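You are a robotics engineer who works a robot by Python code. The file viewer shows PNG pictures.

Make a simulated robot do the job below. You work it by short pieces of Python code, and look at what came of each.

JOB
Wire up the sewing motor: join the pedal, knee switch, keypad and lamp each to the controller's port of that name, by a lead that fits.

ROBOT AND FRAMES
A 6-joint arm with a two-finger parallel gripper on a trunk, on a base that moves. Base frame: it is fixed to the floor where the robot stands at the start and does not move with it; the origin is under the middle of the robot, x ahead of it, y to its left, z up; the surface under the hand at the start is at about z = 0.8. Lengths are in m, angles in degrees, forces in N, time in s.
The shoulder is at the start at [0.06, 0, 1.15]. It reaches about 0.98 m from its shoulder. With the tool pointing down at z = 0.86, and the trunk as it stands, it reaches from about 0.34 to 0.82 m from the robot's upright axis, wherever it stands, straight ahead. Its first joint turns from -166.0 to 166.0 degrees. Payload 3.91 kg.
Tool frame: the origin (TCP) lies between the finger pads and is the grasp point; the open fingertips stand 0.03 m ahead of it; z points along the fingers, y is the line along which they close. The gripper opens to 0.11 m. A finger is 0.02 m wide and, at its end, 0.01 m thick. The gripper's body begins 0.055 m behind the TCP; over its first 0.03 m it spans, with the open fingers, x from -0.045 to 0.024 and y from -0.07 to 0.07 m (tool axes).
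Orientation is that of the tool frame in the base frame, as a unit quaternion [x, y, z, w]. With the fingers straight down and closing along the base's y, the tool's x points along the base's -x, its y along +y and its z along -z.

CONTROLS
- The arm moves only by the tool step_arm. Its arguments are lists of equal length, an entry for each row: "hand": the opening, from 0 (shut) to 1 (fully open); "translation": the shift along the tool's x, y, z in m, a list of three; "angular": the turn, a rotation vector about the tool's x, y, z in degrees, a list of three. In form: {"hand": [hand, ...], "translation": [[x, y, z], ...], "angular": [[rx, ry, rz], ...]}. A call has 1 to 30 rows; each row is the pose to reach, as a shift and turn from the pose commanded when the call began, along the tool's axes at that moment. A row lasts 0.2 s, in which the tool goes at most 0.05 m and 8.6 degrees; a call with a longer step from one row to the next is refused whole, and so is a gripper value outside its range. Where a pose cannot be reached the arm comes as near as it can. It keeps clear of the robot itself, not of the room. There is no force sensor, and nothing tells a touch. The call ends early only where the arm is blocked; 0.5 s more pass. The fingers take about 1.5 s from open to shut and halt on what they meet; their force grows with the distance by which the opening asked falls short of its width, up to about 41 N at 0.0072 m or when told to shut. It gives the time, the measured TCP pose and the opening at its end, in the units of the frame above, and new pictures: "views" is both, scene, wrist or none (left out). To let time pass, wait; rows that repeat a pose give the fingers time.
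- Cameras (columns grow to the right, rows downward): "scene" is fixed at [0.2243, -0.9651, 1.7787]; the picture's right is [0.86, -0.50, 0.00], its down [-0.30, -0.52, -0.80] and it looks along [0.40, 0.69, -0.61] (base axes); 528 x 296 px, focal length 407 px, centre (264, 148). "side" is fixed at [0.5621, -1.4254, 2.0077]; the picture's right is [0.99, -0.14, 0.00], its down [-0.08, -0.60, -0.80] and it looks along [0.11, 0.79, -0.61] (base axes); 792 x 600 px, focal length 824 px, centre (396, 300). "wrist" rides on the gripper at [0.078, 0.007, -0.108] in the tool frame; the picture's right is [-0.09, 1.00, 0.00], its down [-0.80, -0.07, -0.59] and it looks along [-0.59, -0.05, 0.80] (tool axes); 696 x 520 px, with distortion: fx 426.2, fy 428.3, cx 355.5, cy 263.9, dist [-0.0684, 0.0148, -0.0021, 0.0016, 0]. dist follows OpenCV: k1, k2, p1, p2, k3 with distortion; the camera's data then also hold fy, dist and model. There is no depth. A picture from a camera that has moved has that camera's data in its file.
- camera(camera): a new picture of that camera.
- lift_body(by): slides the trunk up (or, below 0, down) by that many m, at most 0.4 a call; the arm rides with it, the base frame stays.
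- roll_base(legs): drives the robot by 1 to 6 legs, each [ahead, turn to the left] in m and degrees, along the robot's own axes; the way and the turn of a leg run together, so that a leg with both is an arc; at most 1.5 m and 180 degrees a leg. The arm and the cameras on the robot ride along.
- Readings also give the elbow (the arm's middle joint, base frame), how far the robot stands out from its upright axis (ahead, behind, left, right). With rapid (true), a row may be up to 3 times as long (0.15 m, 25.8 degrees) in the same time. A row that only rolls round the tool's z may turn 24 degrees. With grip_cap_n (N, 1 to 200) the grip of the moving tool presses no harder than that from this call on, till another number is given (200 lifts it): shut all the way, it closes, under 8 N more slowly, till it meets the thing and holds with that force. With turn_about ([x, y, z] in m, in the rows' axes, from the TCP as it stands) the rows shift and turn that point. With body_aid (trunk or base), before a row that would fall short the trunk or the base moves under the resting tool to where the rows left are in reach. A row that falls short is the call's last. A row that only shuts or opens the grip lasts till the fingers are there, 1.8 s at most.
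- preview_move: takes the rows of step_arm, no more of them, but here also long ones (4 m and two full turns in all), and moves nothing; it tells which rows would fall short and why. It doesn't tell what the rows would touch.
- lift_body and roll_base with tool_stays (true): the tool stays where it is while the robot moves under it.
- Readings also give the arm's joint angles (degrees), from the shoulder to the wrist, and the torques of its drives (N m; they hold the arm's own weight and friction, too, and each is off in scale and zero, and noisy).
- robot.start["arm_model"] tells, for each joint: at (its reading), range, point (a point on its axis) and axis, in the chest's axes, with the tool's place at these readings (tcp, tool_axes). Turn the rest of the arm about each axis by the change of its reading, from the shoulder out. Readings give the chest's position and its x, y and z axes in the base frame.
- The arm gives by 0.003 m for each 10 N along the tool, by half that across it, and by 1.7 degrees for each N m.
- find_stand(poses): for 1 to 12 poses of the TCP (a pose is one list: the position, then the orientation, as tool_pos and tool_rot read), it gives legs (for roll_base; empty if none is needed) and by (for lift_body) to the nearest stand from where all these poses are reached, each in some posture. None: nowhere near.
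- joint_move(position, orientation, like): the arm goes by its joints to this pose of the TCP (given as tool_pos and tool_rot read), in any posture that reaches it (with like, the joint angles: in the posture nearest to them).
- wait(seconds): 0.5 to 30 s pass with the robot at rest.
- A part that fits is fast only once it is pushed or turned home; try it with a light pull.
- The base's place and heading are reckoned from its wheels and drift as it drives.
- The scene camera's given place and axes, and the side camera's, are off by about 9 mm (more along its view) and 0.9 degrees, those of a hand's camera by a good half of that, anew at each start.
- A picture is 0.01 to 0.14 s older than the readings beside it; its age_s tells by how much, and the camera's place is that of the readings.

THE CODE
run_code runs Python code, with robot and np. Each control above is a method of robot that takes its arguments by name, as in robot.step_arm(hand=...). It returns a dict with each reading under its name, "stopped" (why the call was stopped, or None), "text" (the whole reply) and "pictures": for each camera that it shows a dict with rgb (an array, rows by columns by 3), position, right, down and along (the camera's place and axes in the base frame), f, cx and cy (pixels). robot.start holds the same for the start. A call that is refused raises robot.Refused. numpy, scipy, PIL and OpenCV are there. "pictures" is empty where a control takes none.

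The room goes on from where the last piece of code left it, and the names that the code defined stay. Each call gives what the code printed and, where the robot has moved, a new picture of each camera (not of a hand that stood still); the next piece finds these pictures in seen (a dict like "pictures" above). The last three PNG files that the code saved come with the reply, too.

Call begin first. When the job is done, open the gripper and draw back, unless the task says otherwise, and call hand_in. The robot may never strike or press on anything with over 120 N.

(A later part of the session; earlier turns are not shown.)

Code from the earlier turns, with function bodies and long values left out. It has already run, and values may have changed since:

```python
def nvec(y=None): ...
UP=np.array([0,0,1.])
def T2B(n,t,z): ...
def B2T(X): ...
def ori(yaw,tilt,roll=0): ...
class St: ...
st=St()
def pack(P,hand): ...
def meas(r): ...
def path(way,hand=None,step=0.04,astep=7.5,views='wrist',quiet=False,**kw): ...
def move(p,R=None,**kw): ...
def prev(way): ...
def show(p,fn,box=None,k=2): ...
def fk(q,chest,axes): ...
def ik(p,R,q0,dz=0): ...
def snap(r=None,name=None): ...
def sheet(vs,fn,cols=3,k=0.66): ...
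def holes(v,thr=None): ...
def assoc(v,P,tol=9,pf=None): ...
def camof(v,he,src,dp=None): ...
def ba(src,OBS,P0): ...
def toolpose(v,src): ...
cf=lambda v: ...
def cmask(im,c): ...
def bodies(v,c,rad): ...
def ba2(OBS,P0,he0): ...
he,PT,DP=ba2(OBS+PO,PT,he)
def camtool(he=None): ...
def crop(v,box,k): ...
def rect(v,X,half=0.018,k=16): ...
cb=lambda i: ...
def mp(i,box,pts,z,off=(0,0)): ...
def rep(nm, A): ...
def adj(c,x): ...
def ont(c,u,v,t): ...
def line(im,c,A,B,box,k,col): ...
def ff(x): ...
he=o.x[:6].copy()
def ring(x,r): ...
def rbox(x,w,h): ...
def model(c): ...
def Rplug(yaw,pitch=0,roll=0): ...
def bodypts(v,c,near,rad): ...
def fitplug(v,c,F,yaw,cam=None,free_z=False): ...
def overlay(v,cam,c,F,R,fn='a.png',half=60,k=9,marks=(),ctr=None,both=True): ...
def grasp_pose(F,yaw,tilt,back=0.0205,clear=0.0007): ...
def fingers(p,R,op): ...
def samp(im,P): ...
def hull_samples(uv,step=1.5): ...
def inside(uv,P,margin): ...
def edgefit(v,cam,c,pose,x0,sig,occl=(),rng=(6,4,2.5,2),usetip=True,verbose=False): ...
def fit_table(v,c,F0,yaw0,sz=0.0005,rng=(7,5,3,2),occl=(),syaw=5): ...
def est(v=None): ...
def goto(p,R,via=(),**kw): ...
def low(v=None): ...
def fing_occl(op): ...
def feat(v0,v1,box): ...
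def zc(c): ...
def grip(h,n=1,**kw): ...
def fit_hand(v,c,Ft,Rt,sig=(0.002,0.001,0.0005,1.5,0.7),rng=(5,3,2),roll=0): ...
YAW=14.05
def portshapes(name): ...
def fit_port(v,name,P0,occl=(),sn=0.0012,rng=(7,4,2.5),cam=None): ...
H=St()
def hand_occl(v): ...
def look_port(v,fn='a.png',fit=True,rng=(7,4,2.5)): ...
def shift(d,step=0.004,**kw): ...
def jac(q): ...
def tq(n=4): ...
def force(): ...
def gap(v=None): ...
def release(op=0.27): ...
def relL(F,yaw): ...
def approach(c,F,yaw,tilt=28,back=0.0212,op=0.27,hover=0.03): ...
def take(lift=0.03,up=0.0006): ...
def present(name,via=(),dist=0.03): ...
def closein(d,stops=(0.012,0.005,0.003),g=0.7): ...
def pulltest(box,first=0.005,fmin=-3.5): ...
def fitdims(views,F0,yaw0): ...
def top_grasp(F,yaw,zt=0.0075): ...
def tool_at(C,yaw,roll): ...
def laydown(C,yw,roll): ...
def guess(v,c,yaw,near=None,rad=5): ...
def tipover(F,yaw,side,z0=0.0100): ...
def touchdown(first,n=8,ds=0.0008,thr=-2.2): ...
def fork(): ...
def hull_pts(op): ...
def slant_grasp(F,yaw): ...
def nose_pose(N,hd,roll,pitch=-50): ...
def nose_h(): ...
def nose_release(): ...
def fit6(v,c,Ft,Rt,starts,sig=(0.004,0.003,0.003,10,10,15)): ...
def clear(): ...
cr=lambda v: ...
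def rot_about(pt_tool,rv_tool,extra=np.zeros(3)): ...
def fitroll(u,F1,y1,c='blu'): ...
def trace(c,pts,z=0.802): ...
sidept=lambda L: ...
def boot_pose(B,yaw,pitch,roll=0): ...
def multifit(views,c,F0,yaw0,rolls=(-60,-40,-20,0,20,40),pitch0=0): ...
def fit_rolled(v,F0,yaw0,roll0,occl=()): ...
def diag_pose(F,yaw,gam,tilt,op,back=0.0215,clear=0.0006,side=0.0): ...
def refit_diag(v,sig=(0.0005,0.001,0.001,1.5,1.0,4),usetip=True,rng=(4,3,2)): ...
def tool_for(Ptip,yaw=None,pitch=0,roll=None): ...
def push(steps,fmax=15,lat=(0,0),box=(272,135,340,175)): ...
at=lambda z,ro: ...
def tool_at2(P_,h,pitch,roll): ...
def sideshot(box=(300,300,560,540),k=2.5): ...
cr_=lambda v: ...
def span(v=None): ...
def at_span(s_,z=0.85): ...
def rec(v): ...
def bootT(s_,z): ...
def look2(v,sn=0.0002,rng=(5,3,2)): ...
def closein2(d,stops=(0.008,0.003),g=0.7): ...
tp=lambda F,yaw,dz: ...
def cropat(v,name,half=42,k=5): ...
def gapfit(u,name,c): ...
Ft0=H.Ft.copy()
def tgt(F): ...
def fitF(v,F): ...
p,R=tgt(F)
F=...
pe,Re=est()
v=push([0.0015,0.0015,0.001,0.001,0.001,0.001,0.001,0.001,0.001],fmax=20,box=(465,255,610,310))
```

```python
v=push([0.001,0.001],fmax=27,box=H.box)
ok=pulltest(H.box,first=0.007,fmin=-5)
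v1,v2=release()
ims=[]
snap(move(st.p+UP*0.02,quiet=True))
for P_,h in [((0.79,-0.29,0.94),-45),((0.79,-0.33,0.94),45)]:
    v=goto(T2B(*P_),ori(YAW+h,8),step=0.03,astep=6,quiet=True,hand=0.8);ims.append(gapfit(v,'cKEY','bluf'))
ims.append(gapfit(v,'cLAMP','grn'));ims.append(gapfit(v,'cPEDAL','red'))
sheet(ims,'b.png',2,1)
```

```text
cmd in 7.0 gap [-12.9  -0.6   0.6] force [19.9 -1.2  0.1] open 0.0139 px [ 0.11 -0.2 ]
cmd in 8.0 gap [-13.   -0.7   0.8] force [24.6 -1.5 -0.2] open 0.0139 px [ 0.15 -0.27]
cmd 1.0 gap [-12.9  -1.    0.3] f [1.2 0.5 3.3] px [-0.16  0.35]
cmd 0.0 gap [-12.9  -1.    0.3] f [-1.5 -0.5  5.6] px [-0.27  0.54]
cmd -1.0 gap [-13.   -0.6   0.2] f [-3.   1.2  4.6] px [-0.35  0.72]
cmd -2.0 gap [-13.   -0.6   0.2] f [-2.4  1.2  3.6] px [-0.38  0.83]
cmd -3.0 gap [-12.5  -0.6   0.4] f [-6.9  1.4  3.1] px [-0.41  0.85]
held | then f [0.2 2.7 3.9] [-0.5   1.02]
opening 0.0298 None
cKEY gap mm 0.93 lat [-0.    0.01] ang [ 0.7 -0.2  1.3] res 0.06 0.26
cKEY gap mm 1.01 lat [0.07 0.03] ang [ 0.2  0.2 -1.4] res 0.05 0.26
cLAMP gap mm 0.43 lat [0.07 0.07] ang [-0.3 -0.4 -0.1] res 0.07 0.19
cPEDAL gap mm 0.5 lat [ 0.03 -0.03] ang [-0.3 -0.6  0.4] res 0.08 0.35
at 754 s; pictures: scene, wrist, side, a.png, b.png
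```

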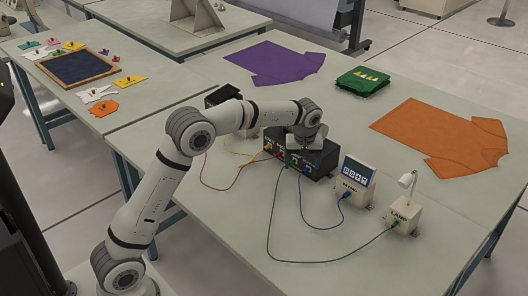

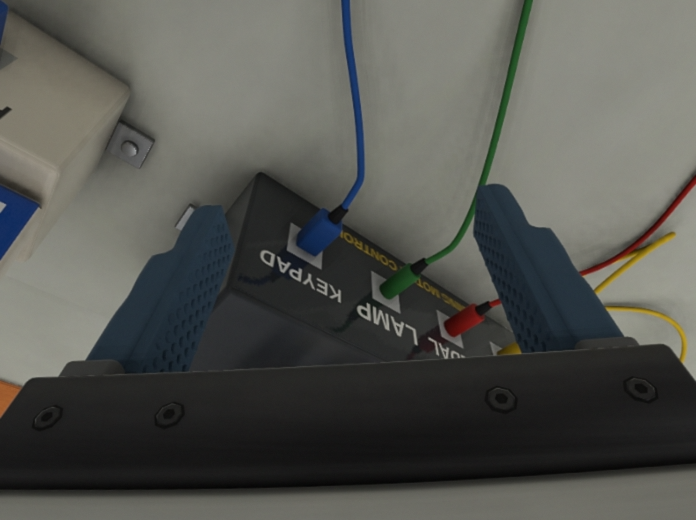

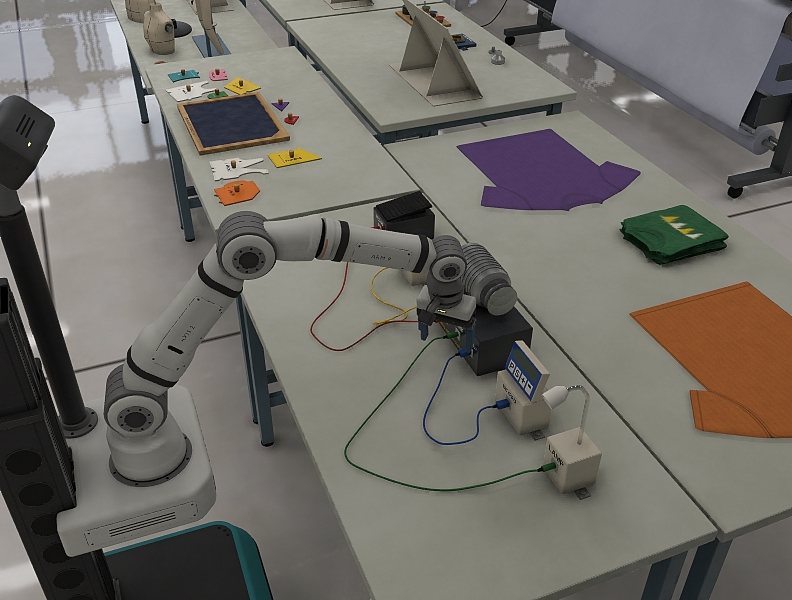

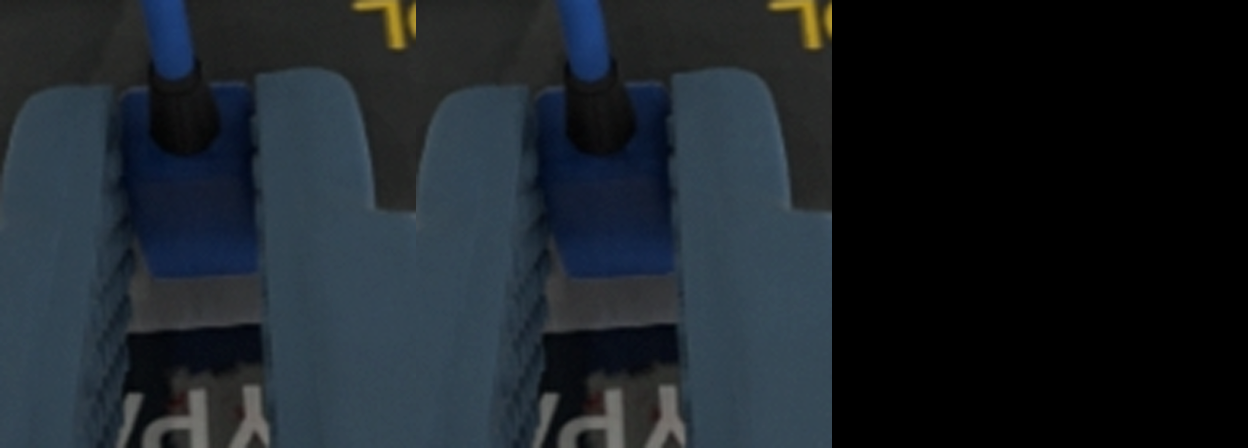

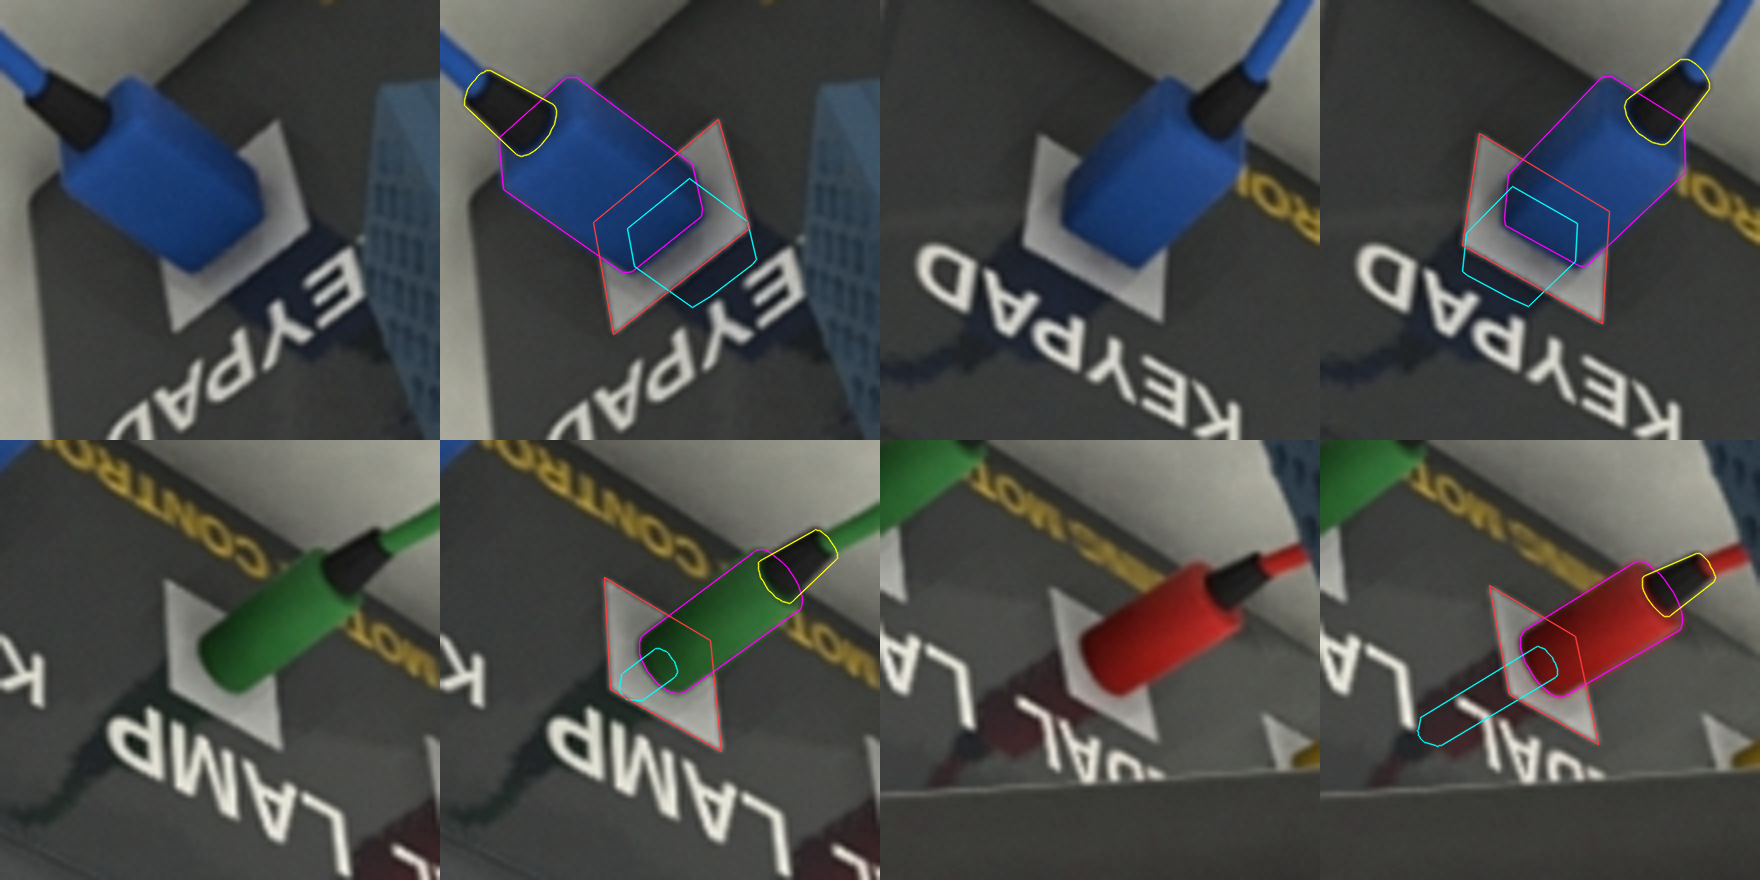

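```python
v=goto(T2B(0.54,-0.28,1.08),ori(YAW,10),via=[(T2B(0.70,-0.31,1.0),ori(YAW+20,8))],hand=1.0,step=0.035,astep=6)
r=robot.wait(seconds=3);print(r['opening'])
S=robot.camera(camera='side')['pictures']['side'];show(S,'a.png',(280,170,640,520),3.5)
```

```text
at [ 0.5422 -0.2814  1.0787] err mm [-0.253  -1.6449  2.1999] deg [-0.06 -0.28  0.22] open 0.1095 q [4.1, -9.8, 0.0, 109.0, 1.1, 70.9, -5.8]
0.1095
at 760 s; pictures: scene, wrist, side, a.png
```

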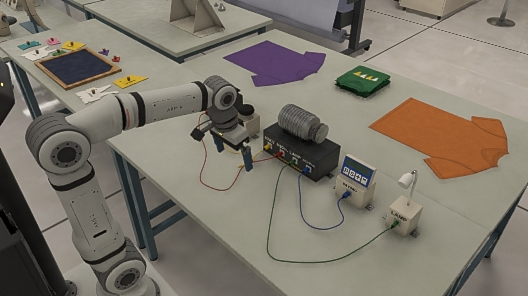

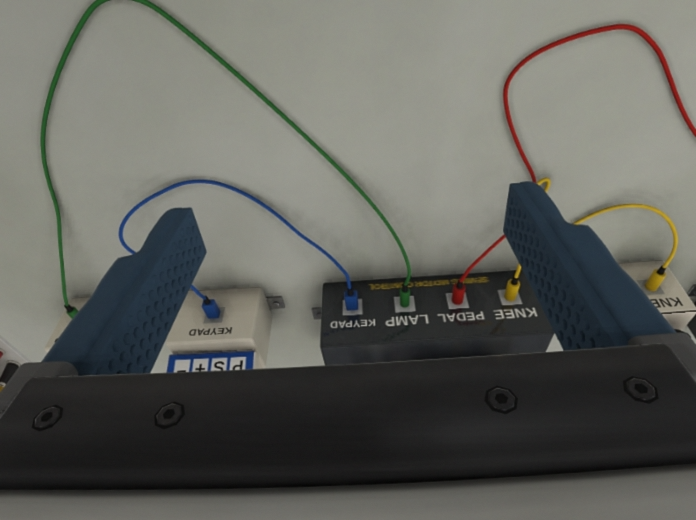

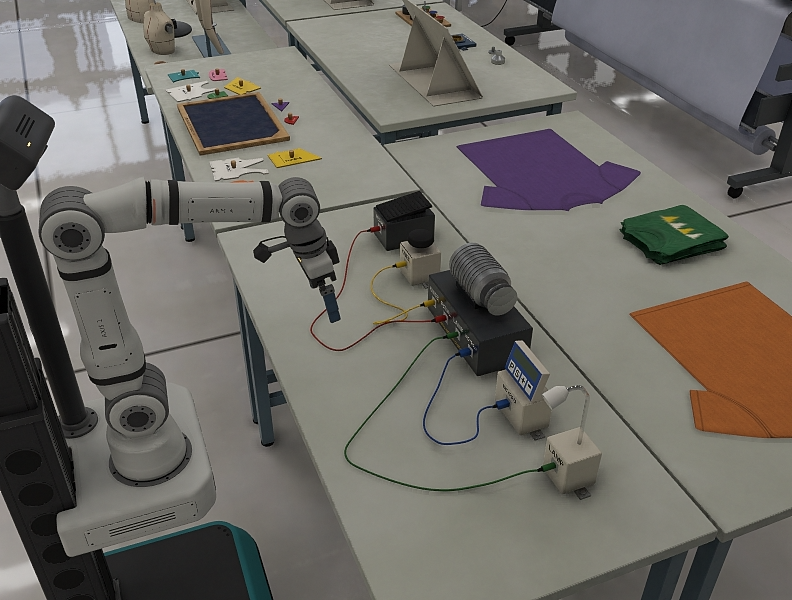

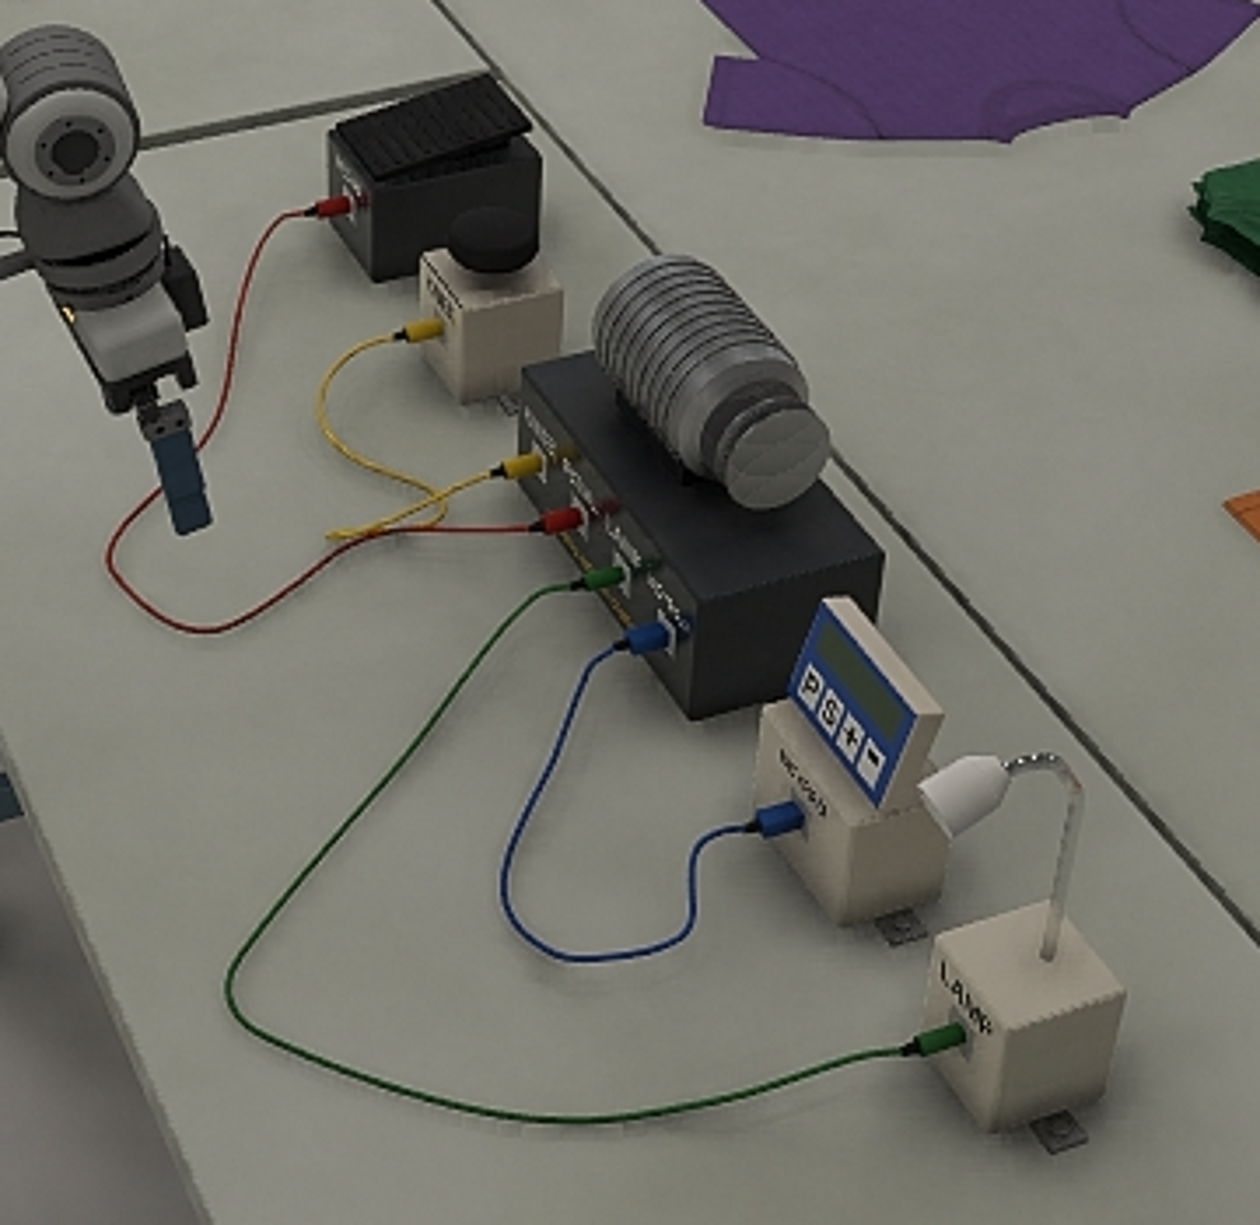

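Request:
hand_in()

```text
Handed in.
```

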